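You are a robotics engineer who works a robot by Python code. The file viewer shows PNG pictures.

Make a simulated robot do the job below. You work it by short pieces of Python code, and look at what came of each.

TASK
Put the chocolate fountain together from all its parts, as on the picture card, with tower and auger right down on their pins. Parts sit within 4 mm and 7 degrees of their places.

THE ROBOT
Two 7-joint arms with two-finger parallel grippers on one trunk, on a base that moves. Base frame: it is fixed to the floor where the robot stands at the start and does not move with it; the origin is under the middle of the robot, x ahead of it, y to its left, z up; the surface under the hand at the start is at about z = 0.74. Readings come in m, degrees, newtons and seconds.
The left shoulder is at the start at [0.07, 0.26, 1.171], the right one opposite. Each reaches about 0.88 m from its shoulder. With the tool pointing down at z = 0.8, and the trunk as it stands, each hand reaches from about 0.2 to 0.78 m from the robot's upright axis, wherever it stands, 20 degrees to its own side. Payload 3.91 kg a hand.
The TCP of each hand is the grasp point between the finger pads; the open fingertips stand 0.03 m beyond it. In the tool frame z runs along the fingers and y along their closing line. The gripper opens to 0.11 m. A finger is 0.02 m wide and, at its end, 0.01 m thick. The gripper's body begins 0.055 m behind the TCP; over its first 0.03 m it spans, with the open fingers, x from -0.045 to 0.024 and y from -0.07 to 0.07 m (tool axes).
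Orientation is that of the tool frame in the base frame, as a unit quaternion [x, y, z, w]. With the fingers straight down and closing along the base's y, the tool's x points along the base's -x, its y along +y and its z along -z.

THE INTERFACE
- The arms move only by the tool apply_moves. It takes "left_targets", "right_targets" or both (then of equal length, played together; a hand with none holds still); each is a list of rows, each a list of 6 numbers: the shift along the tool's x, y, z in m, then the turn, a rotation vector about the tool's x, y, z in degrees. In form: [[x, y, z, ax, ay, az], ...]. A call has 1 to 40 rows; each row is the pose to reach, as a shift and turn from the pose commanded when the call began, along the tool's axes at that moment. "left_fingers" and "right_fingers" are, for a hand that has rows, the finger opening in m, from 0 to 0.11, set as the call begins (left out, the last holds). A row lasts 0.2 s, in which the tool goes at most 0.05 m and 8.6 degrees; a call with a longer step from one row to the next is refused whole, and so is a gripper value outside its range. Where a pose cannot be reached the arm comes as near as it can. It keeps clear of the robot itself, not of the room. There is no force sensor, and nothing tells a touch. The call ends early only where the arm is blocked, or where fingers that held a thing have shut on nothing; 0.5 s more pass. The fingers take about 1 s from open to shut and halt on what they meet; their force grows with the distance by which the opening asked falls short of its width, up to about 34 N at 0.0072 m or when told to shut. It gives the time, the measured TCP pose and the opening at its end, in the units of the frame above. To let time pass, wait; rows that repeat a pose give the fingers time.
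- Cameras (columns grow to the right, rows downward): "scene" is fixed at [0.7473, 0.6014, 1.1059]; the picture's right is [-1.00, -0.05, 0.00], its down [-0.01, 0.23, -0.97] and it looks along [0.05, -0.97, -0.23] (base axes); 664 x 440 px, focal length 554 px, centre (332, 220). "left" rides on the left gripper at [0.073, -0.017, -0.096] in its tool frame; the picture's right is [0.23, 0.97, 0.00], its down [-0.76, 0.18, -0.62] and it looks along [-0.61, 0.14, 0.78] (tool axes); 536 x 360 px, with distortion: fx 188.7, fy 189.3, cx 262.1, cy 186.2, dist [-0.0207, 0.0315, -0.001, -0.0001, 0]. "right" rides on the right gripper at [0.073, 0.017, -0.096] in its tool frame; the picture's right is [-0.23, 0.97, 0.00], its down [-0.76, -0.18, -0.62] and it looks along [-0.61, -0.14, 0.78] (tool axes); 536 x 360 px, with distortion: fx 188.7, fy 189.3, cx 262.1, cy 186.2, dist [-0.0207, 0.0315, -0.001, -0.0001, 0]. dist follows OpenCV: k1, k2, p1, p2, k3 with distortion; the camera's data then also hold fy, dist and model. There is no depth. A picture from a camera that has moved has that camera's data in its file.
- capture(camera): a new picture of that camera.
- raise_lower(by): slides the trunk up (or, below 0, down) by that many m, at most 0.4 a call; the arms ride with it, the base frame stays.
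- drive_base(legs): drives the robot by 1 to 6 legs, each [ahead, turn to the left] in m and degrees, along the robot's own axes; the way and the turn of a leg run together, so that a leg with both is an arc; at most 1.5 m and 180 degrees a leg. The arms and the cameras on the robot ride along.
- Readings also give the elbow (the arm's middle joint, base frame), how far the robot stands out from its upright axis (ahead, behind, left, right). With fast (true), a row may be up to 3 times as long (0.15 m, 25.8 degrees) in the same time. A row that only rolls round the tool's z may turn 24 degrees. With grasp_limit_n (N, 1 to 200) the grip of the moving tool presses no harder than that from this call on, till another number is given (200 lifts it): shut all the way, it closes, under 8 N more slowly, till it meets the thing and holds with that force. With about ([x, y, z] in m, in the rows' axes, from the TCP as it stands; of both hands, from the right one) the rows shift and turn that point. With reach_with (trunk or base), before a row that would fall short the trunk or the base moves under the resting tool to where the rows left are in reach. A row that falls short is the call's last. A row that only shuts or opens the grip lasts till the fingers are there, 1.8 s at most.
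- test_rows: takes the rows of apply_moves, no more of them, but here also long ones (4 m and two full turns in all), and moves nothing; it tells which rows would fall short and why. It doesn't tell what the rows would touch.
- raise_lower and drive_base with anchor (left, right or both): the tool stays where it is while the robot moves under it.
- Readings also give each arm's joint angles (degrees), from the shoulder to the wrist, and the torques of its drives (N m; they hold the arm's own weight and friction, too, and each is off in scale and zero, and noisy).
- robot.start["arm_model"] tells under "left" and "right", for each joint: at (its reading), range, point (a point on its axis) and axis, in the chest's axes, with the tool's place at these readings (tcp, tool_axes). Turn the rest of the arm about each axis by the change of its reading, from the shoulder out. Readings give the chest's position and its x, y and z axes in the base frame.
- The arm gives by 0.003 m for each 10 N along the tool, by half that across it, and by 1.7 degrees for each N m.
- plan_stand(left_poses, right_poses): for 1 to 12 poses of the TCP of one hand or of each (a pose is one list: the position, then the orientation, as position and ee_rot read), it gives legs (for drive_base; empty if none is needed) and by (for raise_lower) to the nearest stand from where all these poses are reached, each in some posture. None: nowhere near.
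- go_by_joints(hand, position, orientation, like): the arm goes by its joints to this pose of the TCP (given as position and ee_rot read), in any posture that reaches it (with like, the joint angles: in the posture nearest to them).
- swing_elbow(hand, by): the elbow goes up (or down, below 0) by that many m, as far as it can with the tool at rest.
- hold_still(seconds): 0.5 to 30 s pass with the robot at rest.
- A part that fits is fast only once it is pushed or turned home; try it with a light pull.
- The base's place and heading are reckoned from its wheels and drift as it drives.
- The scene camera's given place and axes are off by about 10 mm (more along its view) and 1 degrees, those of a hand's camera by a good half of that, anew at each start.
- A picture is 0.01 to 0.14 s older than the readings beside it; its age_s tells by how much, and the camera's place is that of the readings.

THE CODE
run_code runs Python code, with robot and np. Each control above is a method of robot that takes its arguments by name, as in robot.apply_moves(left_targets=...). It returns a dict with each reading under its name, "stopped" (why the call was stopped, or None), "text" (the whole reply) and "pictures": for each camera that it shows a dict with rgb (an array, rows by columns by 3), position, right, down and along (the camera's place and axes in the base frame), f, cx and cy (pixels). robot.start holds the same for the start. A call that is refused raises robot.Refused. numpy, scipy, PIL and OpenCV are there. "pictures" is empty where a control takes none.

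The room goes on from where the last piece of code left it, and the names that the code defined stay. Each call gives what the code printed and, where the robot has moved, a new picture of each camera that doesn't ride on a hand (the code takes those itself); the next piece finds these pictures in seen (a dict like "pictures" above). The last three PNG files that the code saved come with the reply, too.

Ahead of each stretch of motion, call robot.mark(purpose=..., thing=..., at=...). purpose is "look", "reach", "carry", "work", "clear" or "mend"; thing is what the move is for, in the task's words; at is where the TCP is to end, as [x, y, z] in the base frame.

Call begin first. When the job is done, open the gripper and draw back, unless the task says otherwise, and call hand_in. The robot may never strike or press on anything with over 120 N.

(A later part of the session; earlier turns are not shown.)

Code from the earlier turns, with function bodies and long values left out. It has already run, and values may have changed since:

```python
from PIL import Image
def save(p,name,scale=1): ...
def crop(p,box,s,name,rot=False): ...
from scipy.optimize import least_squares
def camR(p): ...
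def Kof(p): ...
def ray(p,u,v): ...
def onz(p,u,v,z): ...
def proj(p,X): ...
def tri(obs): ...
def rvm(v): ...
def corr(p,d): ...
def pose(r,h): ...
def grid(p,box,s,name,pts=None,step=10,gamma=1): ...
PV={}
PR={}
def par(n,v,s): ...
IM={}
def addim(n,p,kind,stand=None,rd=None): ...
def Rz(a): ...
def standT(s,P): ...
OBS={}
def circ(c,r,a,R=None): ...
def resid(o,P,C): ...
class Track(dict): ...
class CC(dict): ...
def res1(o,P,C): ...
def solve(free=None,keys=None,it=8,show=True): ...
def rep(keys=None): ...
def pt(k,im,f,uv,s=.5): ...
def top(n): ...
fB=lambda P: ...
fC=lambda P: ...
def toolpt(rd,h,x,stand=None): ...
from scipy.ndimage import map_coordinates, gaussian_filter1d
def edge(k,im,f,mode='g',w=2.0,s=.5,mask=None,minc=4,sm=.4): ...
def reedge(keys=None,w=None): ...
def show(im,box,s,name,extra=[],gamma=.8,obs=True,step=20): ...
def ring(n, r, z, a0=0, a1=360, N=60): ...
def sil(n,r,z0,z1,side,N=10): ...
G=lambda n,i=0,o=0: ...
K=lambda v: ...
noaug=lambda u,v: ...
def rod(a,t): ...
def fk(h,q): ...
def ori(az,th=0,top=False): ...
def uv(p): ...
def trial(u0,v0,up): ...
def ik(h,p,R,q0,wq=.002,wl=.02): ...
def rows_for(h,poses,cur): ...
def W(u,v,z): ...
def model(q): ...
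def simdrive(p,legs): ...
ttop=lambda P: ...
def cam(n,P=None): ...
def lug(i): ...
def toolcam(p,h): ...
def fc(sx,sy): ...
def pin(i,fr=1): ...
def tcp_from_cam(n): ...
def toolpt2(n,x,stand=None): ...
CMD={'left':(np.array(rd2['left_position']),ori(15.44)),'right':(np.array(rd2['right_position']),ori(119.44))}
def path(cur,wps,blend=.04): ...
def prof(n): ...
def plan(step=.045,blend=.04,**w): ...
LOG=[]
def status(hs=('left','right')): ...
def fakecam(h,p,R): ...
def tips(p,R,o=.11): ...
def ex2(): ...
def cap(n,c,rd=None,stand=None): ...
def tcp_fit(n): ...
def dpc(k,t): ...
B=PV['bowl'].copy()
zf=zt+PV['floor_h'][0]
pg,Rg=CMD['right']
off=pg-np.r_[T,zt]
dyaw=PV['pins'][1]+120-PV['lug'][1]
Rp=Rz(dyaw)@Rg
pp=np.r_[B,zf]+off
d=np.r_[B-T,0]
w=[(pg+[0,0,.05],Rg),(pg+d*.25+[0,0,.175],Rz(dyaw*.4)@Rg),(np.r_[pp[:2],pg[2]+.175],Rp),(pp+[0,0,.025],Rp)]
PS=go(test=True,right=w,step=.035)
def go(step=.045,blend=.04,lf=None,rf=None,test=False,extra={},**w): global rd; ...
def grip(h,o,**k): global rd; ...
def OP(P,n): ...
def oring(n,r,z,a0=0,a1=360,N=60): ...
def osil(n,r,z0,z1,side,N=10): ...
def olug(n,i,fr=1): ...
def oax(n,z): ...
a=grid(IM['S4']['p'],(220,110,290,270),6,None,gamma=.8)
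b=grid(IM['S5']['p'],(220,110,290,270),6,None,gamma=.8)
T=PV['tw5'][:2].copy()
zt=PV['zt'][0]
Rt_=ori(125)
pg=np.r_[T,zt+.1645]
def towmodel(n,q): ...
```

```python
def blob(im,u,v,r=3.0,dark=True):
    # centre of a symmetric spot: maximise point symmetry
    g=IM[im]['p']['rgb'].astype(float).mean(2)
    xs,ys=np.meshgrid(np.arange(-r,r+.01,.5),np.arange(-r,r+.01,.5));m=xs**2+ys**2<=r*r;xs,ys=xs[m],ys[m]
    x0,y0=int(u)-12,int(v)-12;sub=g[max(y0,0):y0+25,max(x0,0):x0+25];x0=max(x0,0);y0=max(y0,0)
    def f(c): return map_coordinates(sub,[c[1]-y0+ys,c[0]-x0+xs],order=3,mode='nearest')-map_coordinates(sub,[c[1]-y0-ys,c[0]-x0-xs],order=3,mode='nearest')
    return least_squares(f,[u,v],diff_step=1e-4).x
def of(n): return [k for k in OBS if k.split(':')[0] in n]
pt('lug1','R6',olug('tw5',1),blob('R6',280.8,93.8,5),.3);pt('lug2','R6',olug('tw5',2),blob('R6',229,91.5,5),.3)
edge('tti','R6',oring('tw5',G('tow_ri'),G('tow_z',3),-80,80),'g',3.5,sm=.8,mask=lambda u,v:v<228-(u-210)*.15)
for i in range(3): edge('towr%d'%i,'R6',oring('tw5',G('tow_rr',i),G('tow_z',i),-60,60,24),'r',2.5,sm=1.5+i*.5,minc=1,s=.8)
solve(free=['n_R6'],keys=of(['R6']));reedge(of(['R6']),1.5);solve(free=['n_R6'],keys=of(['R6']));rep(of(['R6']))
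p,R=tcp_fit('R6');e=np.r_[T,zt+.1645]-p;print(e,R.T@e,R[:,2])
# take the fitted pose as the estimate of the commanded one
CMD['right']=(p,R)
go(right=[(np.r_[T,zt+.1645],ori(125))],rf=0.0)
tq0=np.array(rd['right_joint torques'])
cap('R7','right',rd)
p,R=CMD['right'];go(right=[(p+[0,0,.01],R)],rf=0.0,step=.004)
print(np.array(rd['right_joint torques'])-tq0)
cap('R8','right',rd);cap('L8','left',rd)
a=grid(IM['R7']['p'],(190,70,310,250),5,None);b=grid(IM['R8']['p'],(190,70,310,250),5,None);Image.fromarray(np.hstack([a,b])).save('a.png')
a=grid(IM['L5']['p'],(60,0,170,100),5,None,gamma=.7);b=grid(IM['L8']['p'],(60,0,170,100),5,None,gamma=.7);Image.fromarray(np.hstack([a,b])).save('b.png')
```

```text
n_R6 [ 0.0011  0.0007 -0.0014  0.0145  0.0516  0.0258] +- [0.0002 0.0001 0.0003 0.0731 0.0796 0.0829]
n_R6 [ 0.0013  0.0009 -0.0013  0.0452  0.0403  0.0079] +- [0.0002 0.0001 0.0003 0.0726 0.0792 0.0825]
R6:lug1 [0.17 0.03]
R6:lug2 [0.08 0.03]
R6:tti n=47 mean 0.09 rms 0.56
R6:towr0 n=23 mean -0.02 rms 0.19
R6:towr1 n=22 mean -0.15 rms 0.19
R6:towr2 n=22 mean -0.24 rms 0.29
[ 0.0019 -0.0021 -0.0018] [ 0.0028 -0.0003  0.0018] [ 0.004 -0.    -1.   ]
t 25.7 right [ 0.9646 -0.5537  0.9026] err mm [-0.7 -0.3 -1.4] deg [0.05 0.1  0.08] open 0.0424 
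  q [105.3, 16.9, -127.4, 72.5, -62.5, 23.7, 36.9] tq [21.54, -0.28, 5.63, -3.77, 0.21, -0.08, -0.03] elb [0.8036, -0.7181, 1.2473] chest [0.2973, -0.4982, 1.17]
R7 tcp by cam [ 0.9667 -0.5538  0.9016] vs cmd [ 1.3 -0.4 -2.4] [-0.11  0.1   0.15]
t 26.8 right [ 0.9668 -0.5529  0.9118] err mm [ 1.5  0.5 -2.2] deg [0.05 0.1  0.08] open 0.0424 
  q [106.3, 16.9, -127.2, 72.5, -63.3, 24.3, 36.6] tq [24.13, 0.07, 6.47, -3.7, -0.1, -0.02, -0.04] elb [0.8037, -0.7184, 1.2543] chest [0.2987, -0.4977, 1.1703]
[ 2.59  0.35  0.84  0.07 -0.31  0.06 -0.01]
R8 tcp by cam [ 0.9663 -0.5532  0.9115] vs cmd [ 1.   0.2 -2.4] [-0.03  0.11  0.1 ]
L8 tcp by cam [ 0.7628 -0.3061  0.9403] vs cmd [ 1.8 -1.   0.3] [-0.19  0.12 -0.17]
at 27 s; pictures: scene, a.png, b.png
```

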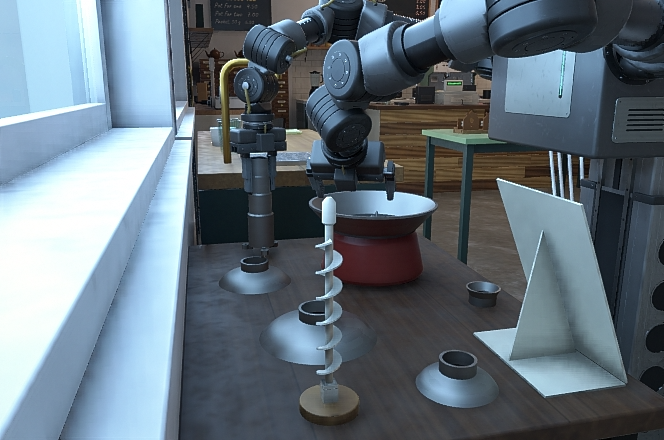

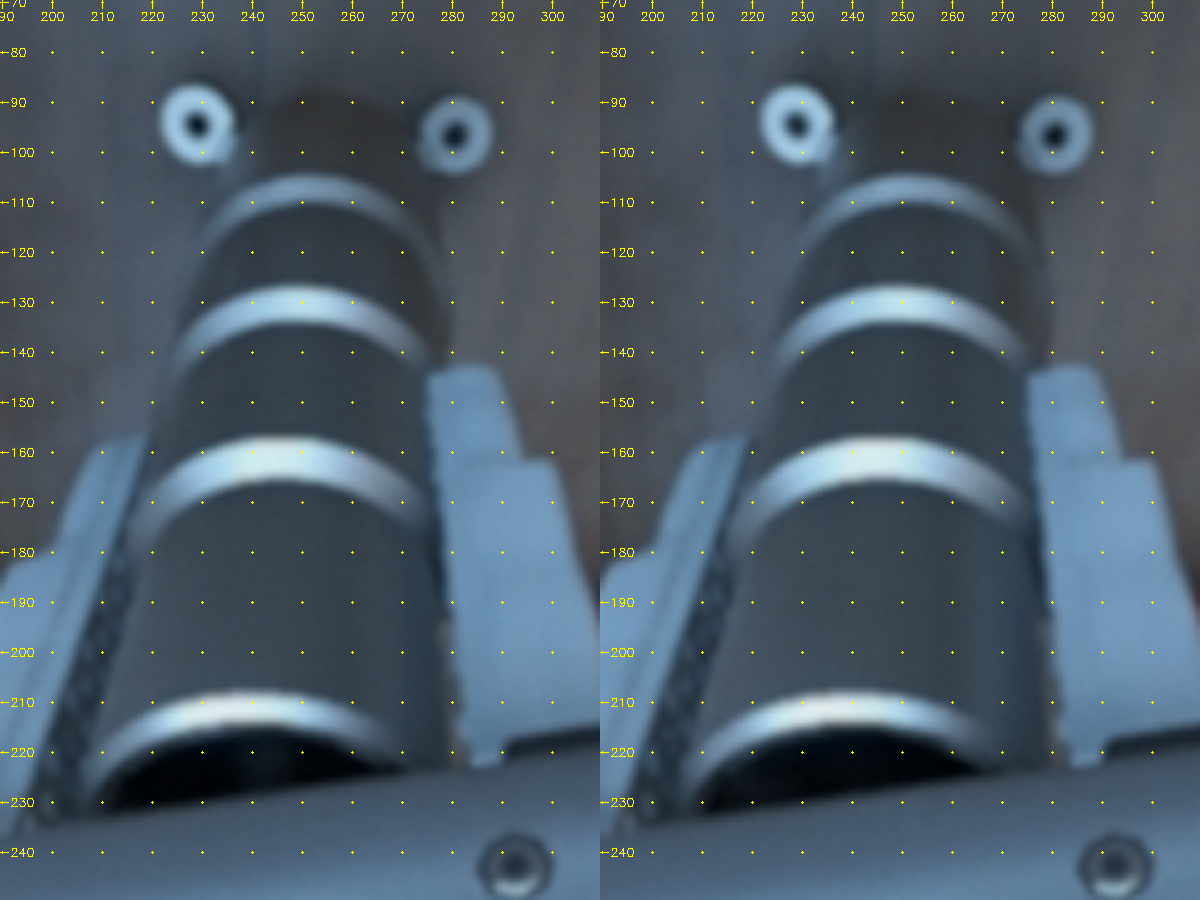

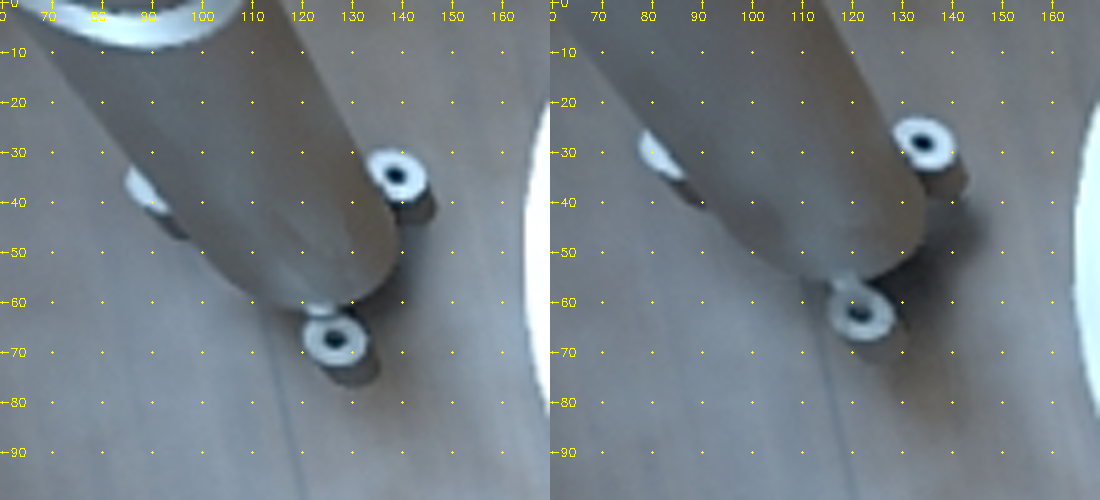

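```python
B=PV['bowl'].copy();zf=zt+PV['floor_h'][0]
pc,Rg=CMD['right'];off=pc-np.r_[T,zt+.0098]
dyaw=PV['pins'][1]+120-PV['tw5'][5];Rp=Rz(dyaw)@Rg;pp=np.r_[B,zf]+off;print(dyaw,pp)
d=np.r_[B-T,0];pg=pc-[0,0,.01]
w=[(pg+d*.2+[0,0,.172],Rz(dyaw*.4)@Rg),(np.r_[pp[:2],pg[2]+.172],Rp),(pp+[0,0,.023],Rp)]
PS=plan(right=w,step=.028)
for p,R in PS['right']: print(round(np.linalg.norm(p[:2]-B),3),round(p[2]-off[2],3),end='; ')
robot.mark(purpose='carry',thing='tower',at=list(map(float,pp)))
go(right=w,step=.028,rf=0.0)
cap('R9','right',rd);cap('L9','left',rd);cap('S9','scene',rd)
par('tw9',[B[0],B[1],zf+.023,0,0,136],np.array([.01,.01,.003,.5,.5,5]))
pins3=lambda:[pin(i)(PV) for i in range(3)]
show('R9',(190,70,310,240),6,'a.png',pins3()+towmodel('tw9',cam('R9')),gamma=1)
show('L9',(220,0,340,120),8,'b.png',pins3()+towmodel('tw9',cam('L9')),gamma=.8)
```

```text
26.41883700701888 [ 0.7263 -0.4461  1.0047]
0.259 0.76; 0.252 0.78; 0.244 0.806; 0.235 0.831; 0.227 0.857; 0.218 0.881; 0.204 0.899; 0.184 0.909; 0.159 0.911; 0.132 0.911; 0.105 0.911; 0.079 0.911; 0.052 0.911; 0.027 0.909; 0.01 0.899; 0.0 0.886; 0.0 0.871; 0.0 0.863; t 30.9 right [ 0.7281 -0.447   1.0248] err mm [ 1.8 -0.9 -2.9] deg [ 0.14  0.08 -0.02] open 0.0424 
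  q [122.5, 9.9, -108.1, 116.4, -64.4, 23.4, 60.7] tq [18.53, 2.58, 7.17, -4.15, -0.13, 0.11, -0.04] elb [0.7568, -0.6784, 1.3668] chest [0.2967, -0.497, 1.1716]
R9 tcp by cam [ 0.7272 -0.4478  1.0244] vs cmd [ 0.9 -1.7 -3.2] [0.17 0.21 0.12]
L9 tcp by cam [ 0.7624 -0.3059  0.9404] vs cmd [ 1.4 -0.8  0.4] [-0.2   0.09 -0.17]
at 31 s; pictures: scene, a.png, b.png
```

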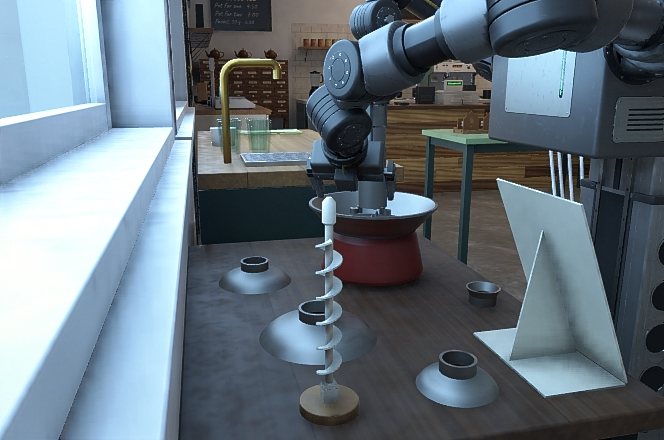

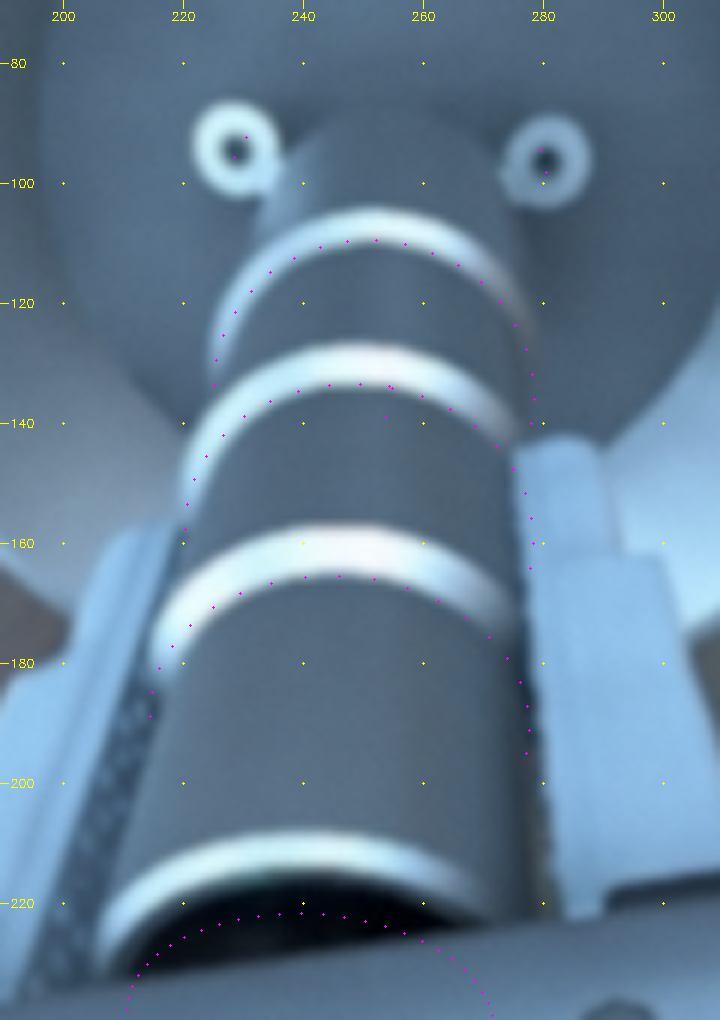

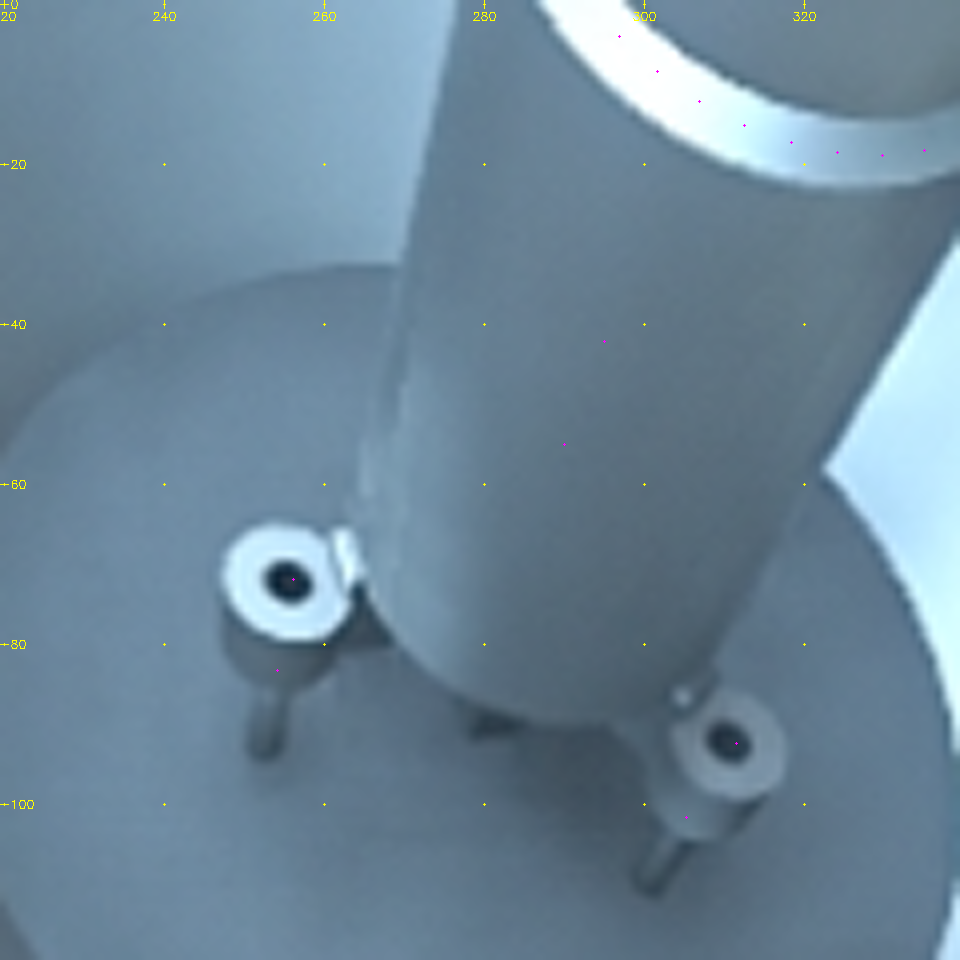

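```python
def bowlobs(im,mr=None,mf=None,smr=2.0):
    edge('rim',im,ring('bowl',G('bowl_r'),G('bowl_h'),N=120),'r',2.5,sm=smr,mask=mr,minc=1.5)
    edge('floor',im,ring('bowl',G('bowl_r',1),G('floor_h'),N=100),'g',2.5,minc=3,mask=mf,sm=.8 if im[0]=='R' else .4)
bowlobs('L9',lambda u,v:u<330 and v>20,lambda u,v:u<262 or v>70)
edge('midtop','L9',ring('mid',G('mid_r',0),G('mid_h')),'r',2,sm=1.2,mask=lambda u,v:v<150)
bowlobs('R9',lambda u,v:v<135,lambda u,v:v<135)
pt('lug2','L9',olug('tw9',2),blob('L9',255.6,72.2,4),.25);pt('lug0','L9',olug('tw9',0),blob('L9',310.5,92.2,4),.25)
def rtow(im,n):
    pt('lug1',im,olug(n,1),blob(im,280.6,96.3,5),.3);pt('lug2',im,olug(n,2),blob(im,229,94.4,5),.3)
    solve(free=[n],keys=[k for k in OBS if k.split(':')[0][1:]==im[1:]],show=False)
    edge('tti',im,oring(n,G('tow_ri'),G('tow_z',3),-70,70),'g',6,sm=.8,mask=lambda u,v:v<228-(u-210)*.15)
    for i in range(3): edge('towr%d'%i,im,oring(n,G('tow_rr',i),G('tow_z',i),-60,60,24),'r',4,sm=2+i*.7,minc=.5,s=.8)
rtow('R9','tw9')
for sd in(1,-1): edge('tow0%d'%sd,'S9',osil('tw9',G('tow_r',3),K(.02),K(.05),sd),'g',1.5,minc=2)
ks=lambda:of(['R9','L9','S9'])
solve(free=['tw9','n_R9','n_L9'],keys=ks(),show=False);reedge(ks(),2);solve(show=['tw9','n_R9','n_L9','bowl','pins','lug','zt','floor_h']);rep(ks())
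print('offset mm',(PV['tw9'][:3]-np.r_[PV['bowl'],PV['zt']+PV['floor_h']])*1e3,PV['tw9'][5]-120-PV['pins'][1])
show('R9',(120,0,400,250),4,'a.png',gamma=1)
show('S9',(340,170,410,225),14,'b.png',pins3()+[olug('tw9',i,f)(PV) for i in range(3) for f in(0,1)],step=10)
```

```text
zt [0.7397] +- [0.0005]
bowl [ 0.7263 -0.4461] +- [0.0004 0.0004]
floor_h [0.1004] +- [0.0005]
lug [  0.0369 104.0165   0.0109] +- [0.0001 0.4586 0.0006]
pins [ 0.0369 16.1009  0.017 ] +- [0.0001 0.1958 0.0003]
n_R9 [-0.0005  0.0006 -0.0004 -0.0043 -0.0674 -0.0185] +- [0.0005 0.0005 0.0004 0.0855 0.0872 0.0962]
n_L9 [-0.0003 -0.     -0.0001 -0.01    0.0145  0.0014] +- [0.0004 0.0005 0.0004 0.0838 0.0729 0.0731]
tw9 [  0.7271  -0.4465   0.8622   0.2587   0.3369 136.2109] +- [0.0004 0.0005 0.0006 0.164  0.1394 0.3069]
L9:rim n=40 mean -0.05 rms 0.26
L9:floor n=73 mean 0.06 rms 0.21
L9:midtop n=38 mean -0.01 rms 0.17
R9:rim n=44 mean -0.01 rms 0.23
R9:floor n=51 mean -0.10 rms 0.22
L9:lug2 [0.04 0.09]
L9:lug0 [0.23 0.06]
R9:lug1 [0.34 0.01]
R9:lug2 [ 0.2  -0.11]
R9:tti n=45 mean 0.16 rms 0.51
R9:towr0 n=24 mean 0.03 rms 0.17
R9:towr1 n=24 mean 0.02 rms 0.46
R9:towr2 n=21 mean -0.25 rms 0.35
S9:tow01 n=10 mean -0.03 rms 0.57
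S9:tow0-1 n=9 mean 0.29 rms 0.49
offset mm [ 0.8681 -0.3283 22.1319] 0.10999373707101157
at 31 s; pictures: a.png, b.png
```

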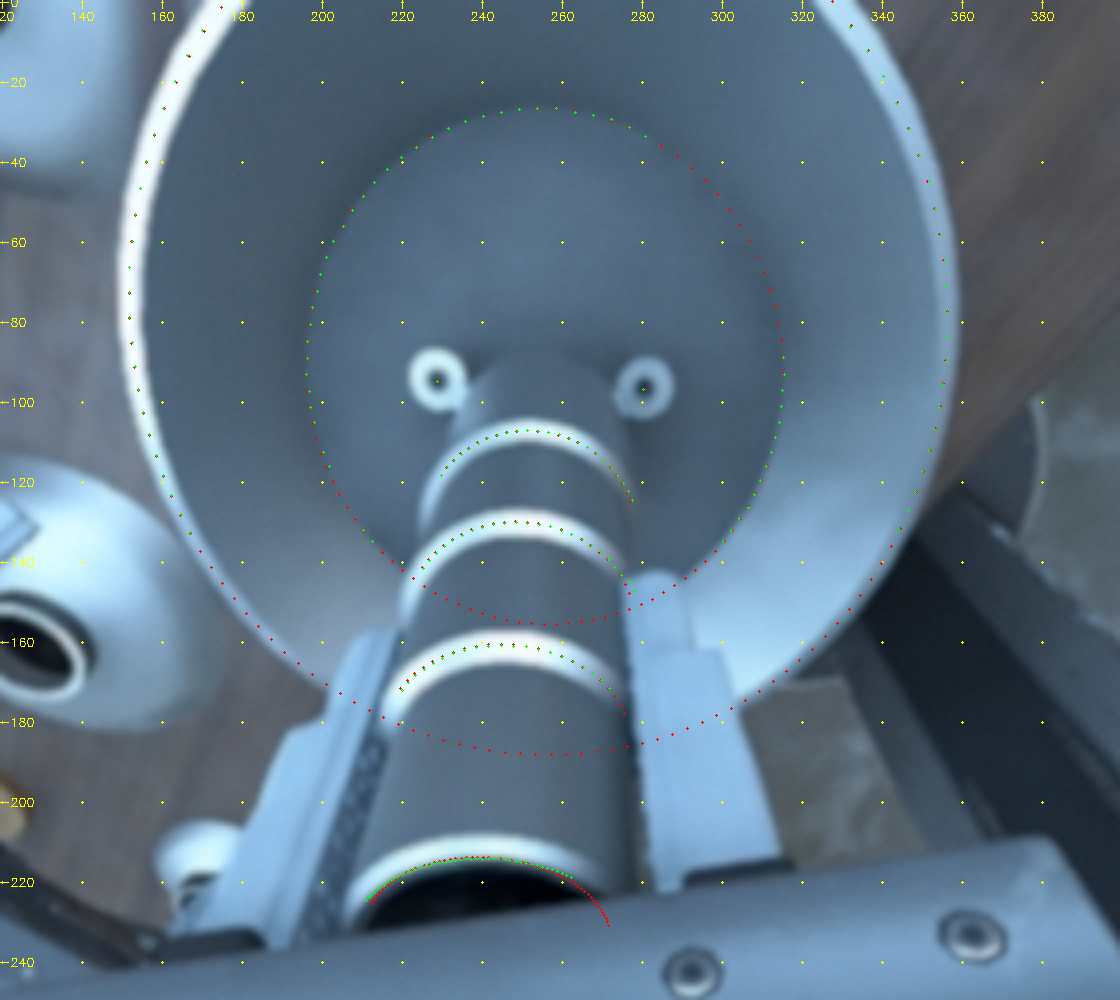

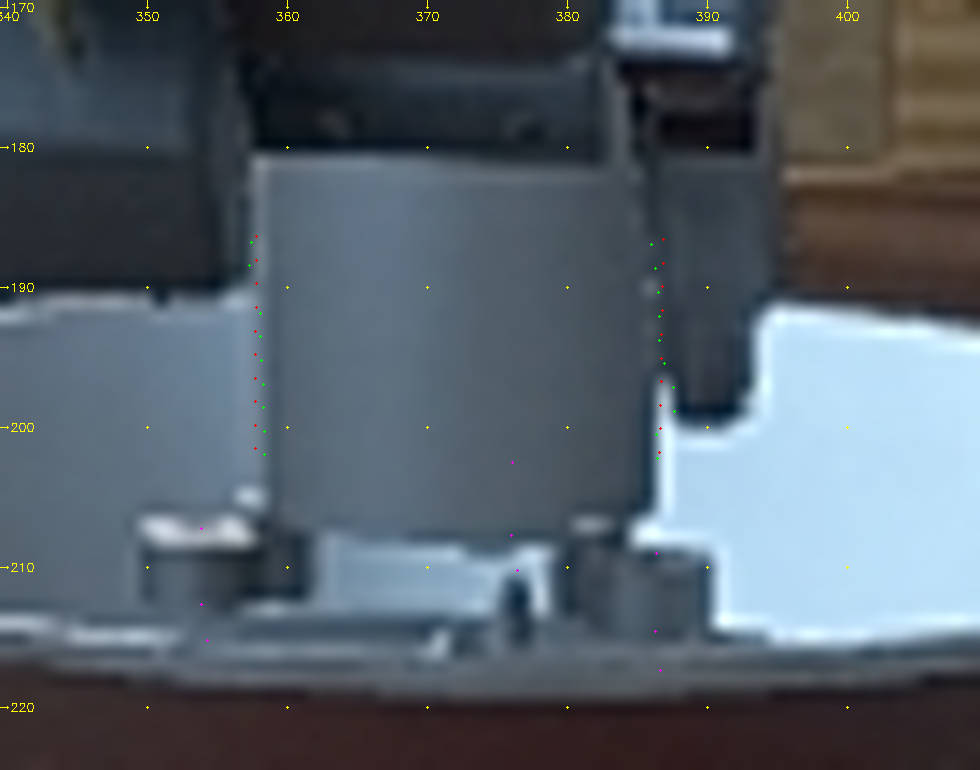

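```python
p,R=CMD['right']
go(right=[(p+[-.0008,.0003,-.003],R),(p+[-.0008,.0003,-.012],R)],step=.004,blend=.001,rf=0.0)
cap('R10','right',rd);cap('L10','left',rd)
par('tw10',[B[0],B[1],zf+.0103,0,0,136.1],np.array([.01,.01,.003,.5,.5,5]))
show('R10',(190,70,310,240),4,'a.png',towmodel('tw10',cam('R10')),gamma=1)
show('L10',(220,0,340,120),8,'b.png',towmodel('tw10',cam('L10')),gamma=.8)
```

```text
t 32.3 right [ 0.7275 -0.4479  1.0146] err mm [ 2.  -2.1 -1.1] deg [0.34 0.39 0.09] open 0.0424 
  q [121.1, 9.6, -108.7, 116.5, -64.2, 21.9, 60.8] tq [18.07, 2.25, 7.09, -4.05, -0.14, -0.17, -0.06] elb [0.7584, -0.6754, 1.3589] chest [0.2969, -0.4971, 1.1716]
R10 tcp by cam [ 0.7276 -0.4464  1.0136] vs cmd [ 2.1 -0.6 -2.1] [0.24 0.29 0.2 ]
L10 tcp by cam [ 0.7626 -0.306   0.9403] vs cmd [ 1.6 -0.9  0.3] [-0.19  0.1  -0.17]
at 32 s; pictures: scene, a.png, b.png
```

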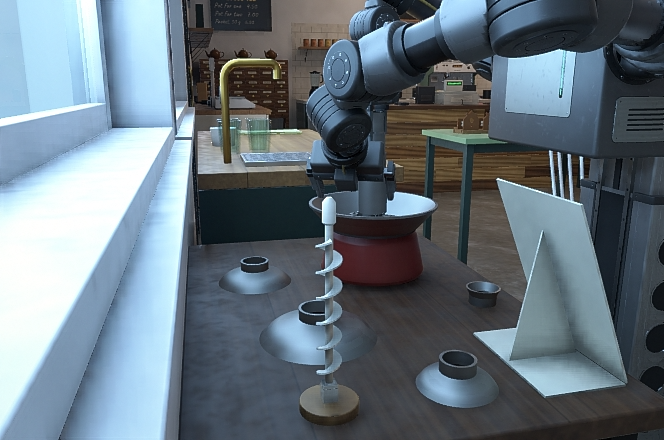

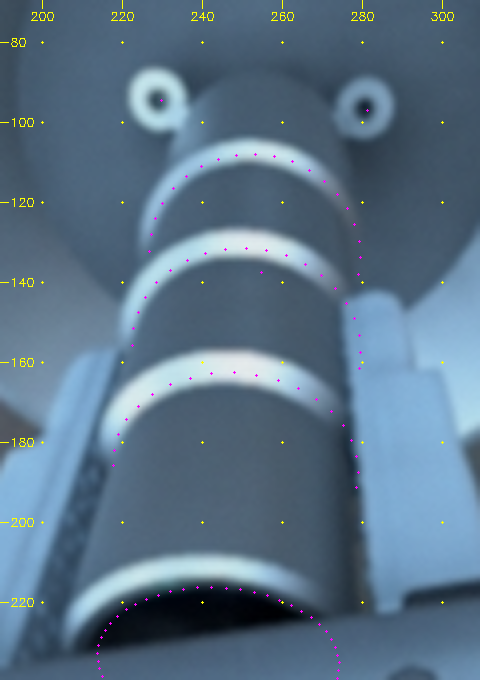

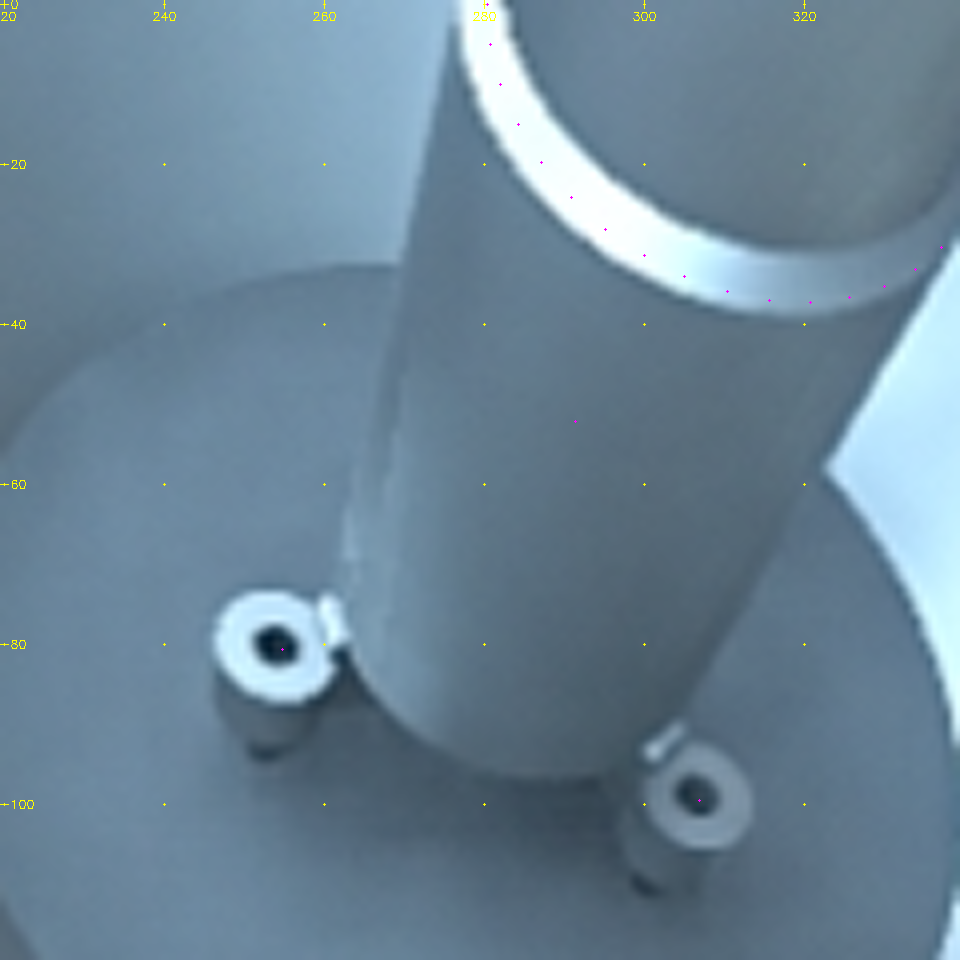

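```python
p,R=CMD['right']
go(right=[(p+[-.0008,.0002,-.0135],R)],step=.005,blend=.001,rf=0.0)
cap('R11','right',rd);cap('L11','left',rd)
B=PV['bowl'].copy();zt=PV['zt'][0];zf=zt+PV['floor_h'][0]
par('tw11',[B[0],B[1],zf,0,0,136.1],np.array([.01,.01,.003,.5,.5,5]))
show('R11',(190,70,310,240),4,'a.png',towmodel('tw11',cam('R11')),gamma=1)
show('L11',(220,0,340,120),8,'b.png',towmodel('tw11',cam('L11')),gamma=.8)
```

```text
t 33.5 right [ 0.727  -0.4472  1.0028] err mm [ 2.3 -1.6  0.6] deg [0.06 0.22 0.09] open 0.0424 
  q [119.8, 9.3, -109.2, 116.7, -64.0, 20.2, 61.1] tq [16.79, 1.59, 6.14, -3.55, -0.12, -0.08, -0.01] elb [0.766, -0.6717, 1.3497] chest [0.2968, -0.4971, 1.1716]
R11 tcp by cam [ 0.7268 -0.4464  1.0028] vs cmd [ 2.1 -0.7  0.6] [0.09 0.22 0.12]
L11 tcp by cam [ 0.7625 -0.306   0.9404] vs cmd [ 1.5 -0.9  0.4] [-0.19  0.09 -0.16]
at 34 s; pictures: scene, a.png, b.png
```

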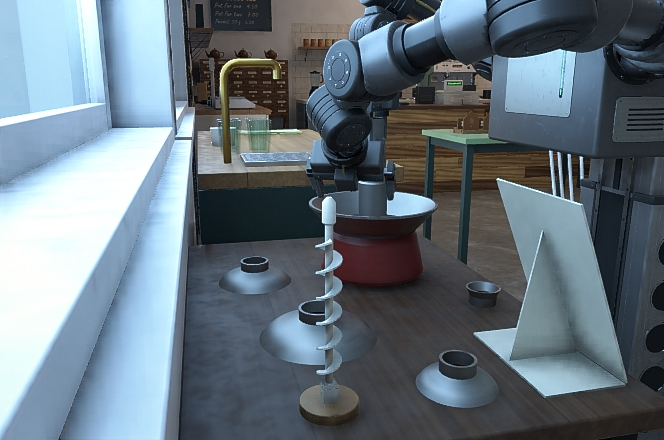

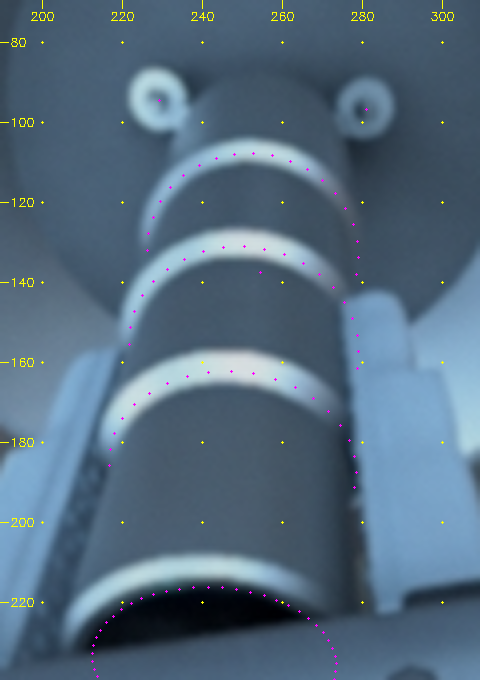

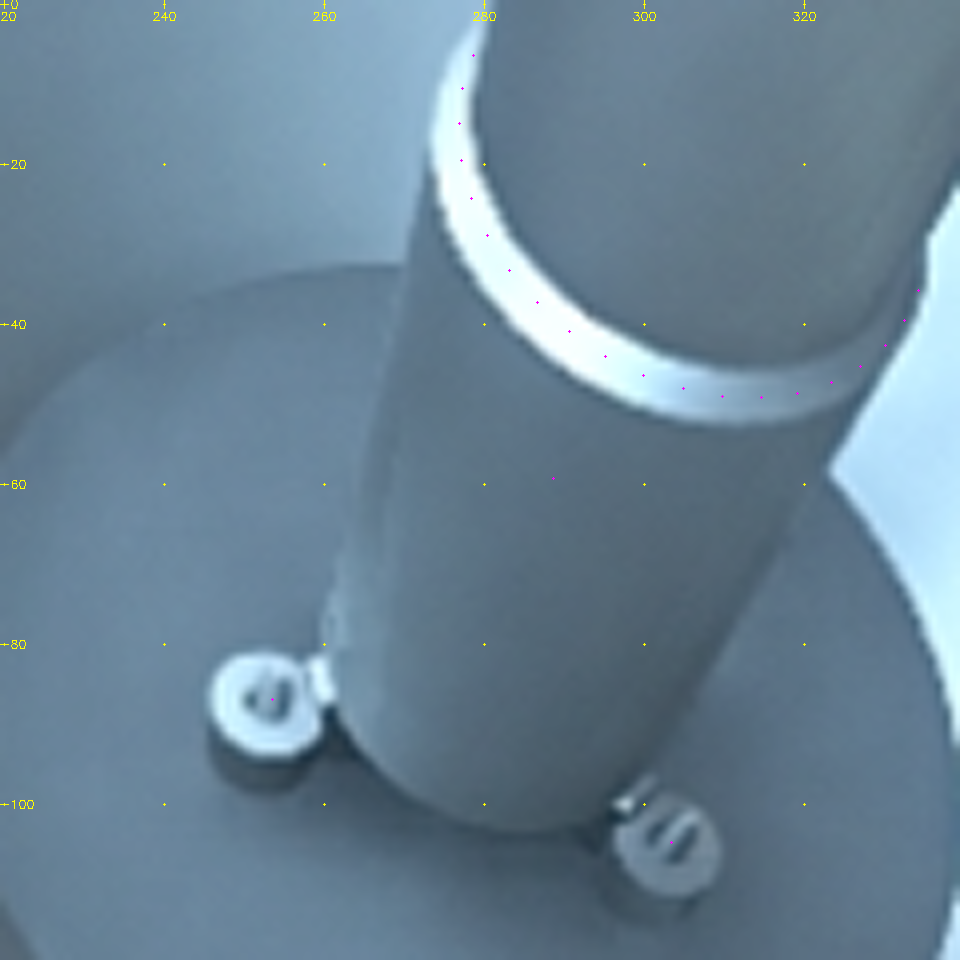

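```python
zs=zt+PV['stand_h'][0]
par('au0',[*PV['stand'],zs,0,0,16],np.array([.002,.002,.002,1,1,5]))
OBS['au0base']=dict(t='fn',f=lambda P:(P['au0'][:3]-top('stand')(P))/[.0005,.0005,.0002])
par('au_r',[.0078,.0045,.0145],.002);par('au_z',[.196,.221,.227],.005)
for sd in(1,-1):
    edge('knob%d'%sd,'S0',osil('au0',G('au_r',0),G('au_z',0,.003),G('au_z',1,-.003),sd),'g',2)
pt('autop','S0',oax('au0',G('au_z',2)),(328.4,196.2),.5)
pt('aucyl','S0',oax('au0',G('au_z',1)),(328.4,201.6),.7)
pt('aubot','S0',oax('au0',G('au_z',0)),(328.4,222.2),.7)
solve(show=['au0','au_r','au_z','stand'])
def aumodel(n,q): return [oring(n,G('au_r',0),G('au_z',i),N=24)(PV,q) for i in(0,1)]+[oax(n,G('au_z',2))(PV)]+[osil(n,G('au_r',2),K(.03),K(.18),s,30)(PV,q) for s in(1,-1)]+[circ(OP(PV,n)[0],.0085*2**.5,np.arange(45,360,90.),OP(PV,n)[1])]
a=show('S0',(305,190,355,410),5,None,aumodel('au0',cam('S0')),obs=False);b=show('L2',(360,120,470,230),10,None,aumodel('au0',cam('L2')),obs=False,gamma=1.3)
Image.fromarray(np.hstack([a,b])).save('a.png')
p,R=CMD['right']
Ak=oax('au0',K(.2065))(PV);Ra=ori(0,0,True);pa=Ak+[0,0,.03];print(pa)
mv=dict(right=[(p+[0,0,.105],R),(np.array([.87,-.62,1.12]),ori(140,30))],left=[(np.array([.775,-.17,1.04]),ori(-60,28,True)),(pa+[0,0,.06],Ra),(pa,Ra)])
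PS=go(test=True,**mv)
for (p,R),(p2,R2_) in zip(PS['left'],PS['right']): print(p,round(tips(p,R,.05)[:,2].min(),3),p2)
```

```text
stand [0.786  0.0407] +- [0.0008 0.0009]
au0 [ 0.7859  0.0406  0.7514  1.0192  0.0045 16.    ] +- [0.0009 0.0009 0.0006 0.9649 0.1569 5.    ]
au_r [0.0072 0.0045 0.0145] +- [0.0002 0.002  0.002 ]
au_z [0.2086 0.2311 0.237 ] +- [0.0012 0.0012 0.001 ]
[0.7859 0.0369 0.9879]
18 rows: every row is in reach
[ 0.762  -0.2958  0.9469] 0.919 [ 0.7247 -0.4456  1.0105]
[ 0.7639 -0.2772  0.9606] 0.932 [ 0.7247 -0.4456  1.0272]
[ 0.7663 -0.254   0.9779] 0.948 [ 0.7247 -0.4456  1.0481]
[ 0.7687 -0.2307  0.9951] 0.964 [ 0.7249 -0.4458  1.0688]
[ 0.7711 -0.2075  1.0123] 0.981 [ 0.7274 -0.4489  1.0859]
[ 0.7735 -0.1842  1.0288] 0.997 [ 0.7331 -0.4557  1.0984]
[ 0.7754 -0.1607  1.0387] 1.007 [ 0.7419 -0.4662  1.1063]
[ 0.7767 -0.1371  1.0413] 1.009 [ 0.7537 -0.4804  1.1097]
[ 0.778  -0.1134  1.0422] 1.009 [ 0.7671 -0.4964  1.1109]
[ 0.7792 -0.0897  1.0431] 1.009 [ 0.7804 -0.5125  1.1121]
[ 0.7805 -0.066   1.044 ] 1.01 [ 0.7937 -0.5285  1.1133]
[ 0.7817 -0.0423  1.0449] 1.011 [ 0.8071 -0.5445  1.1144]
[ 0.783  -0.0186  1.0458] 1.013 [ 0.8204 -0.5605  1.1156]
[0.7842 0.0051 1.0467] 1.015 [ 0.8338 -0.5765  1.1168]
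[0.7853 0.0261 1.0425] 1.012 [ 0.8471 -0.5925  1.118 ]
[0.7859 0.0357 1.023 ] 0.993 [ 0.8586 -0.6063  1.119 ]
[0.7859 0.0369 1.0004] 0.97 [ 0.8662 -0.6154  1.1197]
[0.7859 0.0369 0.9879] 0.958 [ 0.87 -0.62  1.12]
at 34 s; pictures: scene, a.png
```

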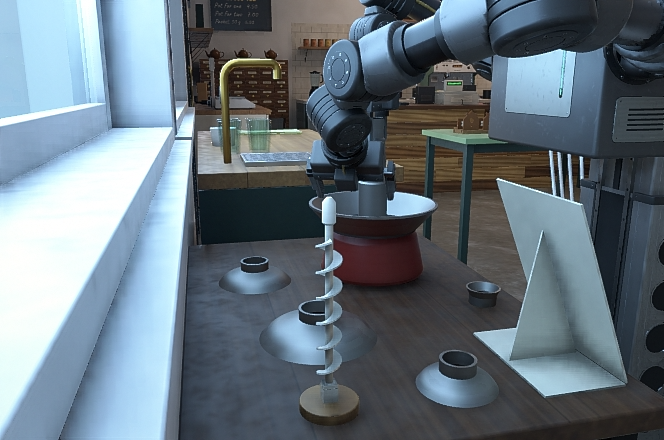

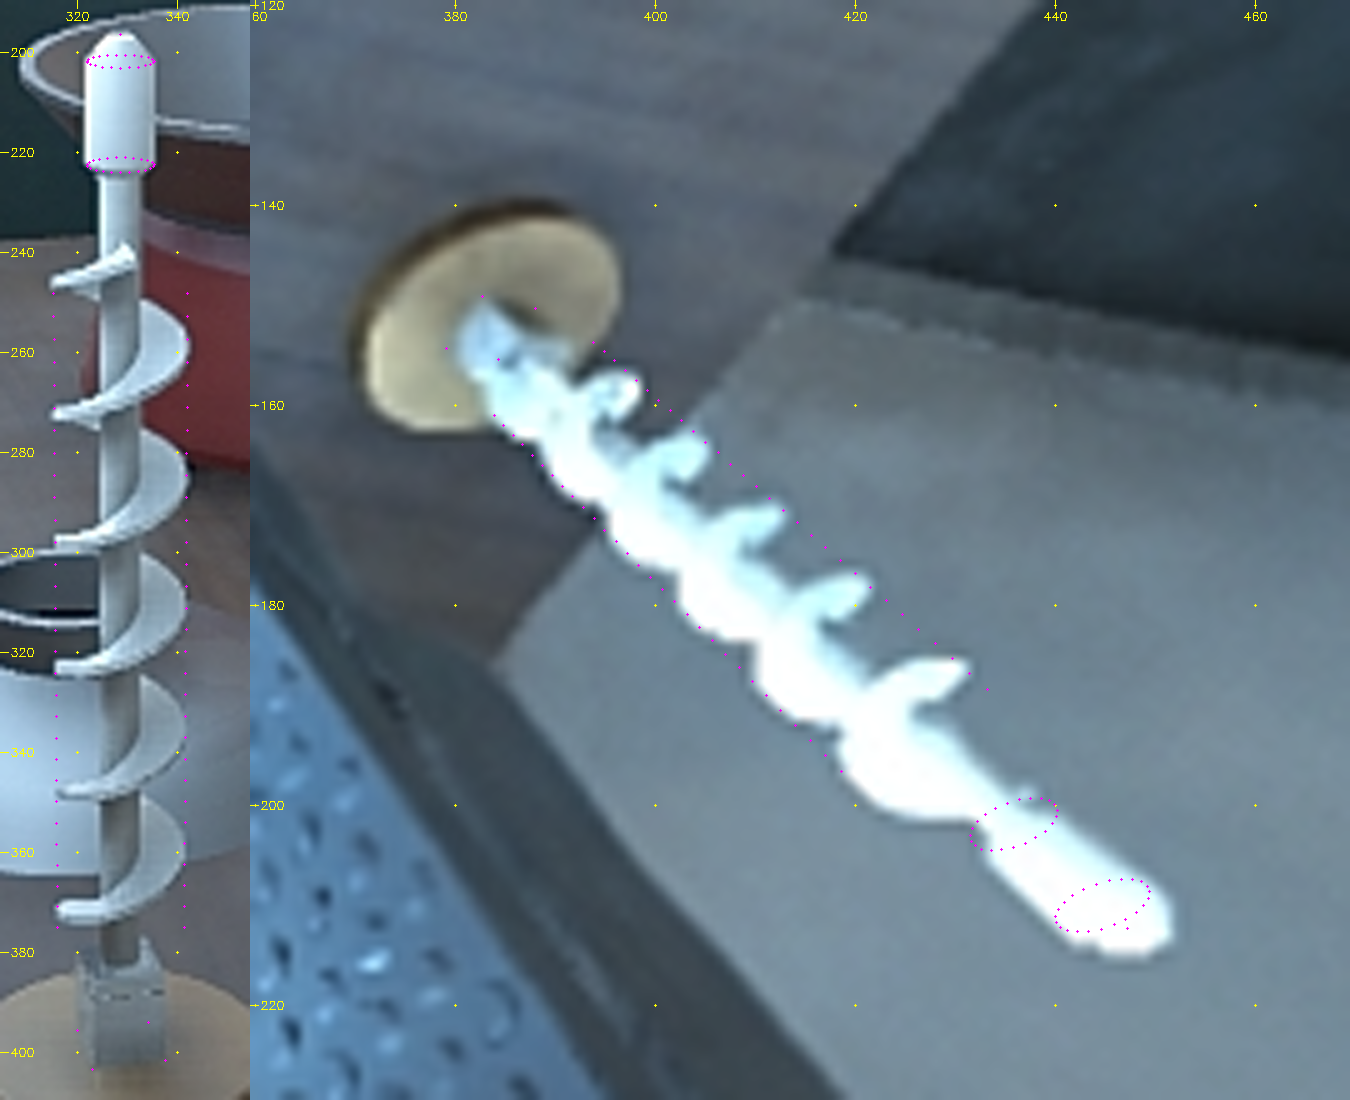

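```python
PR['au_z']=(np.array([.209,.232,.238]),np.ones(3)*.01);PR['au0']=(PR['au0'][0],np.array([.002,.002,.002,.3,.3,5]))
pt('autop','L2',oax('au0',G('au_z',2)),(448.6,213),.7)
solve(show=['au0','au_z'])
CMD['left']=tcp_fit('L9')
pa=oax('au0',K(.2105))(PV)+[0,0,.03];print(pa)
robot.mark(purpose='clear',thing='tower',at=[.87,-.62,1.12])
grip('right',.08)
p,R=CMD['right']
robot.mark(purpose='reach',thing='auger',at=list(map(float,pa)))
mv=dict(right=[(p+[0,0,.11],R),(np.array([.87,-.62,1.12]),ori(140,30))],left=[(np.array([.775,-.17,1.04]),ori(-60,28,True)),(pa+[0,0,.065],Ra),(pa,Ra)])
go(lf=.05,**mv)
cap('R12','right',rd);cap('L12','left',rd);cap('S12','scene',rd)
par('tw',[B[0],B[1],zf,0,0,136.1],np.array([.001,.001,.001,.1,.1,1]))
show('R12',(0,0,536,360),2,'a.png',towmodel('tw',cam('R12')),gamma=1,step=40)
show('L12',(190,50,330,230),6,'b.png',aumodel('au0',cam('L12'))+[ring('stand',G('stand_r'),G('stand_h'))(PV,cam('L12'))],gamma=1.2)
```

```text
au0 [ 0.7859  0.0407  0.7511  0.1321 -0.033  16.    ] +- [0.0009 0.0009 0.0006 0.2448 0.1329 5.    ]
au_z [0.2099 0.2324 0.238 ] +- [0.0009 0.0009 0.0007]
[0.7858 0.0402 0.9916]
t 34.5 right [ 0.7273 -0.4455  1.0016] err mm [ 2.6  0.1 -0.6] deg [-0.05  0.25  0.09] open 0.0802 
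  q [119.6, 9.1, -109.3, 116.7, -64.0, 20.0, 61.1] tq [17.51, 2.34, 7.06, -3.54, -0.05, -0.01, -0.05] elb [0.7629, -0.6739, 1.3501] chest [0.2967, -0.4971, 1.1715]
t 38.6 right [ 0.8715 -0.6204  1.118 ] err mm [ 1.5 -0.4 -2. ] deg [ 0.08  0.2  -0.19] open 0.0802 
  q [128.3, 33.6, -126.1, 83.4, -73.1, 62.1, 14.2] tq [19.48, -4.98, 7.25, -3.96, 0.1, 0.38, 0.01] elb [0.7468, -0.8397, 1.3586] chest [0.2978, -0.4994, 1.1711]
t 38.6 left [0.7847 0.0382 0.9932] err mm [-1.1 -2.   1.6] deg [ 0.11 -0.34  0.23] open 0.05 
  q [115.5, 32.8, -128.2, 72.4, -73.4, 27.1, -68.6] tq [20.48, -2.07, 6.86, -4.5, 0.11, -0.12, -0.23] elb [0.5404, 0.0314, 1.2947] chest [0.2978, -0.4994, 1.1711]
R12 tcp by cam [ 0.8725 -0.6204  1.1176] vs cmd [ 2.5 -0.4 -2.4] [ 0.11  0.06 -0.17]
L12 tcp by cam [0.7853 0.0391 0.9924] vs cmd [-0.6 -1.1  0.8] [ 0.03 -0.46  0.28]
at 39 s; pictures: scene, a.png, b.png
```

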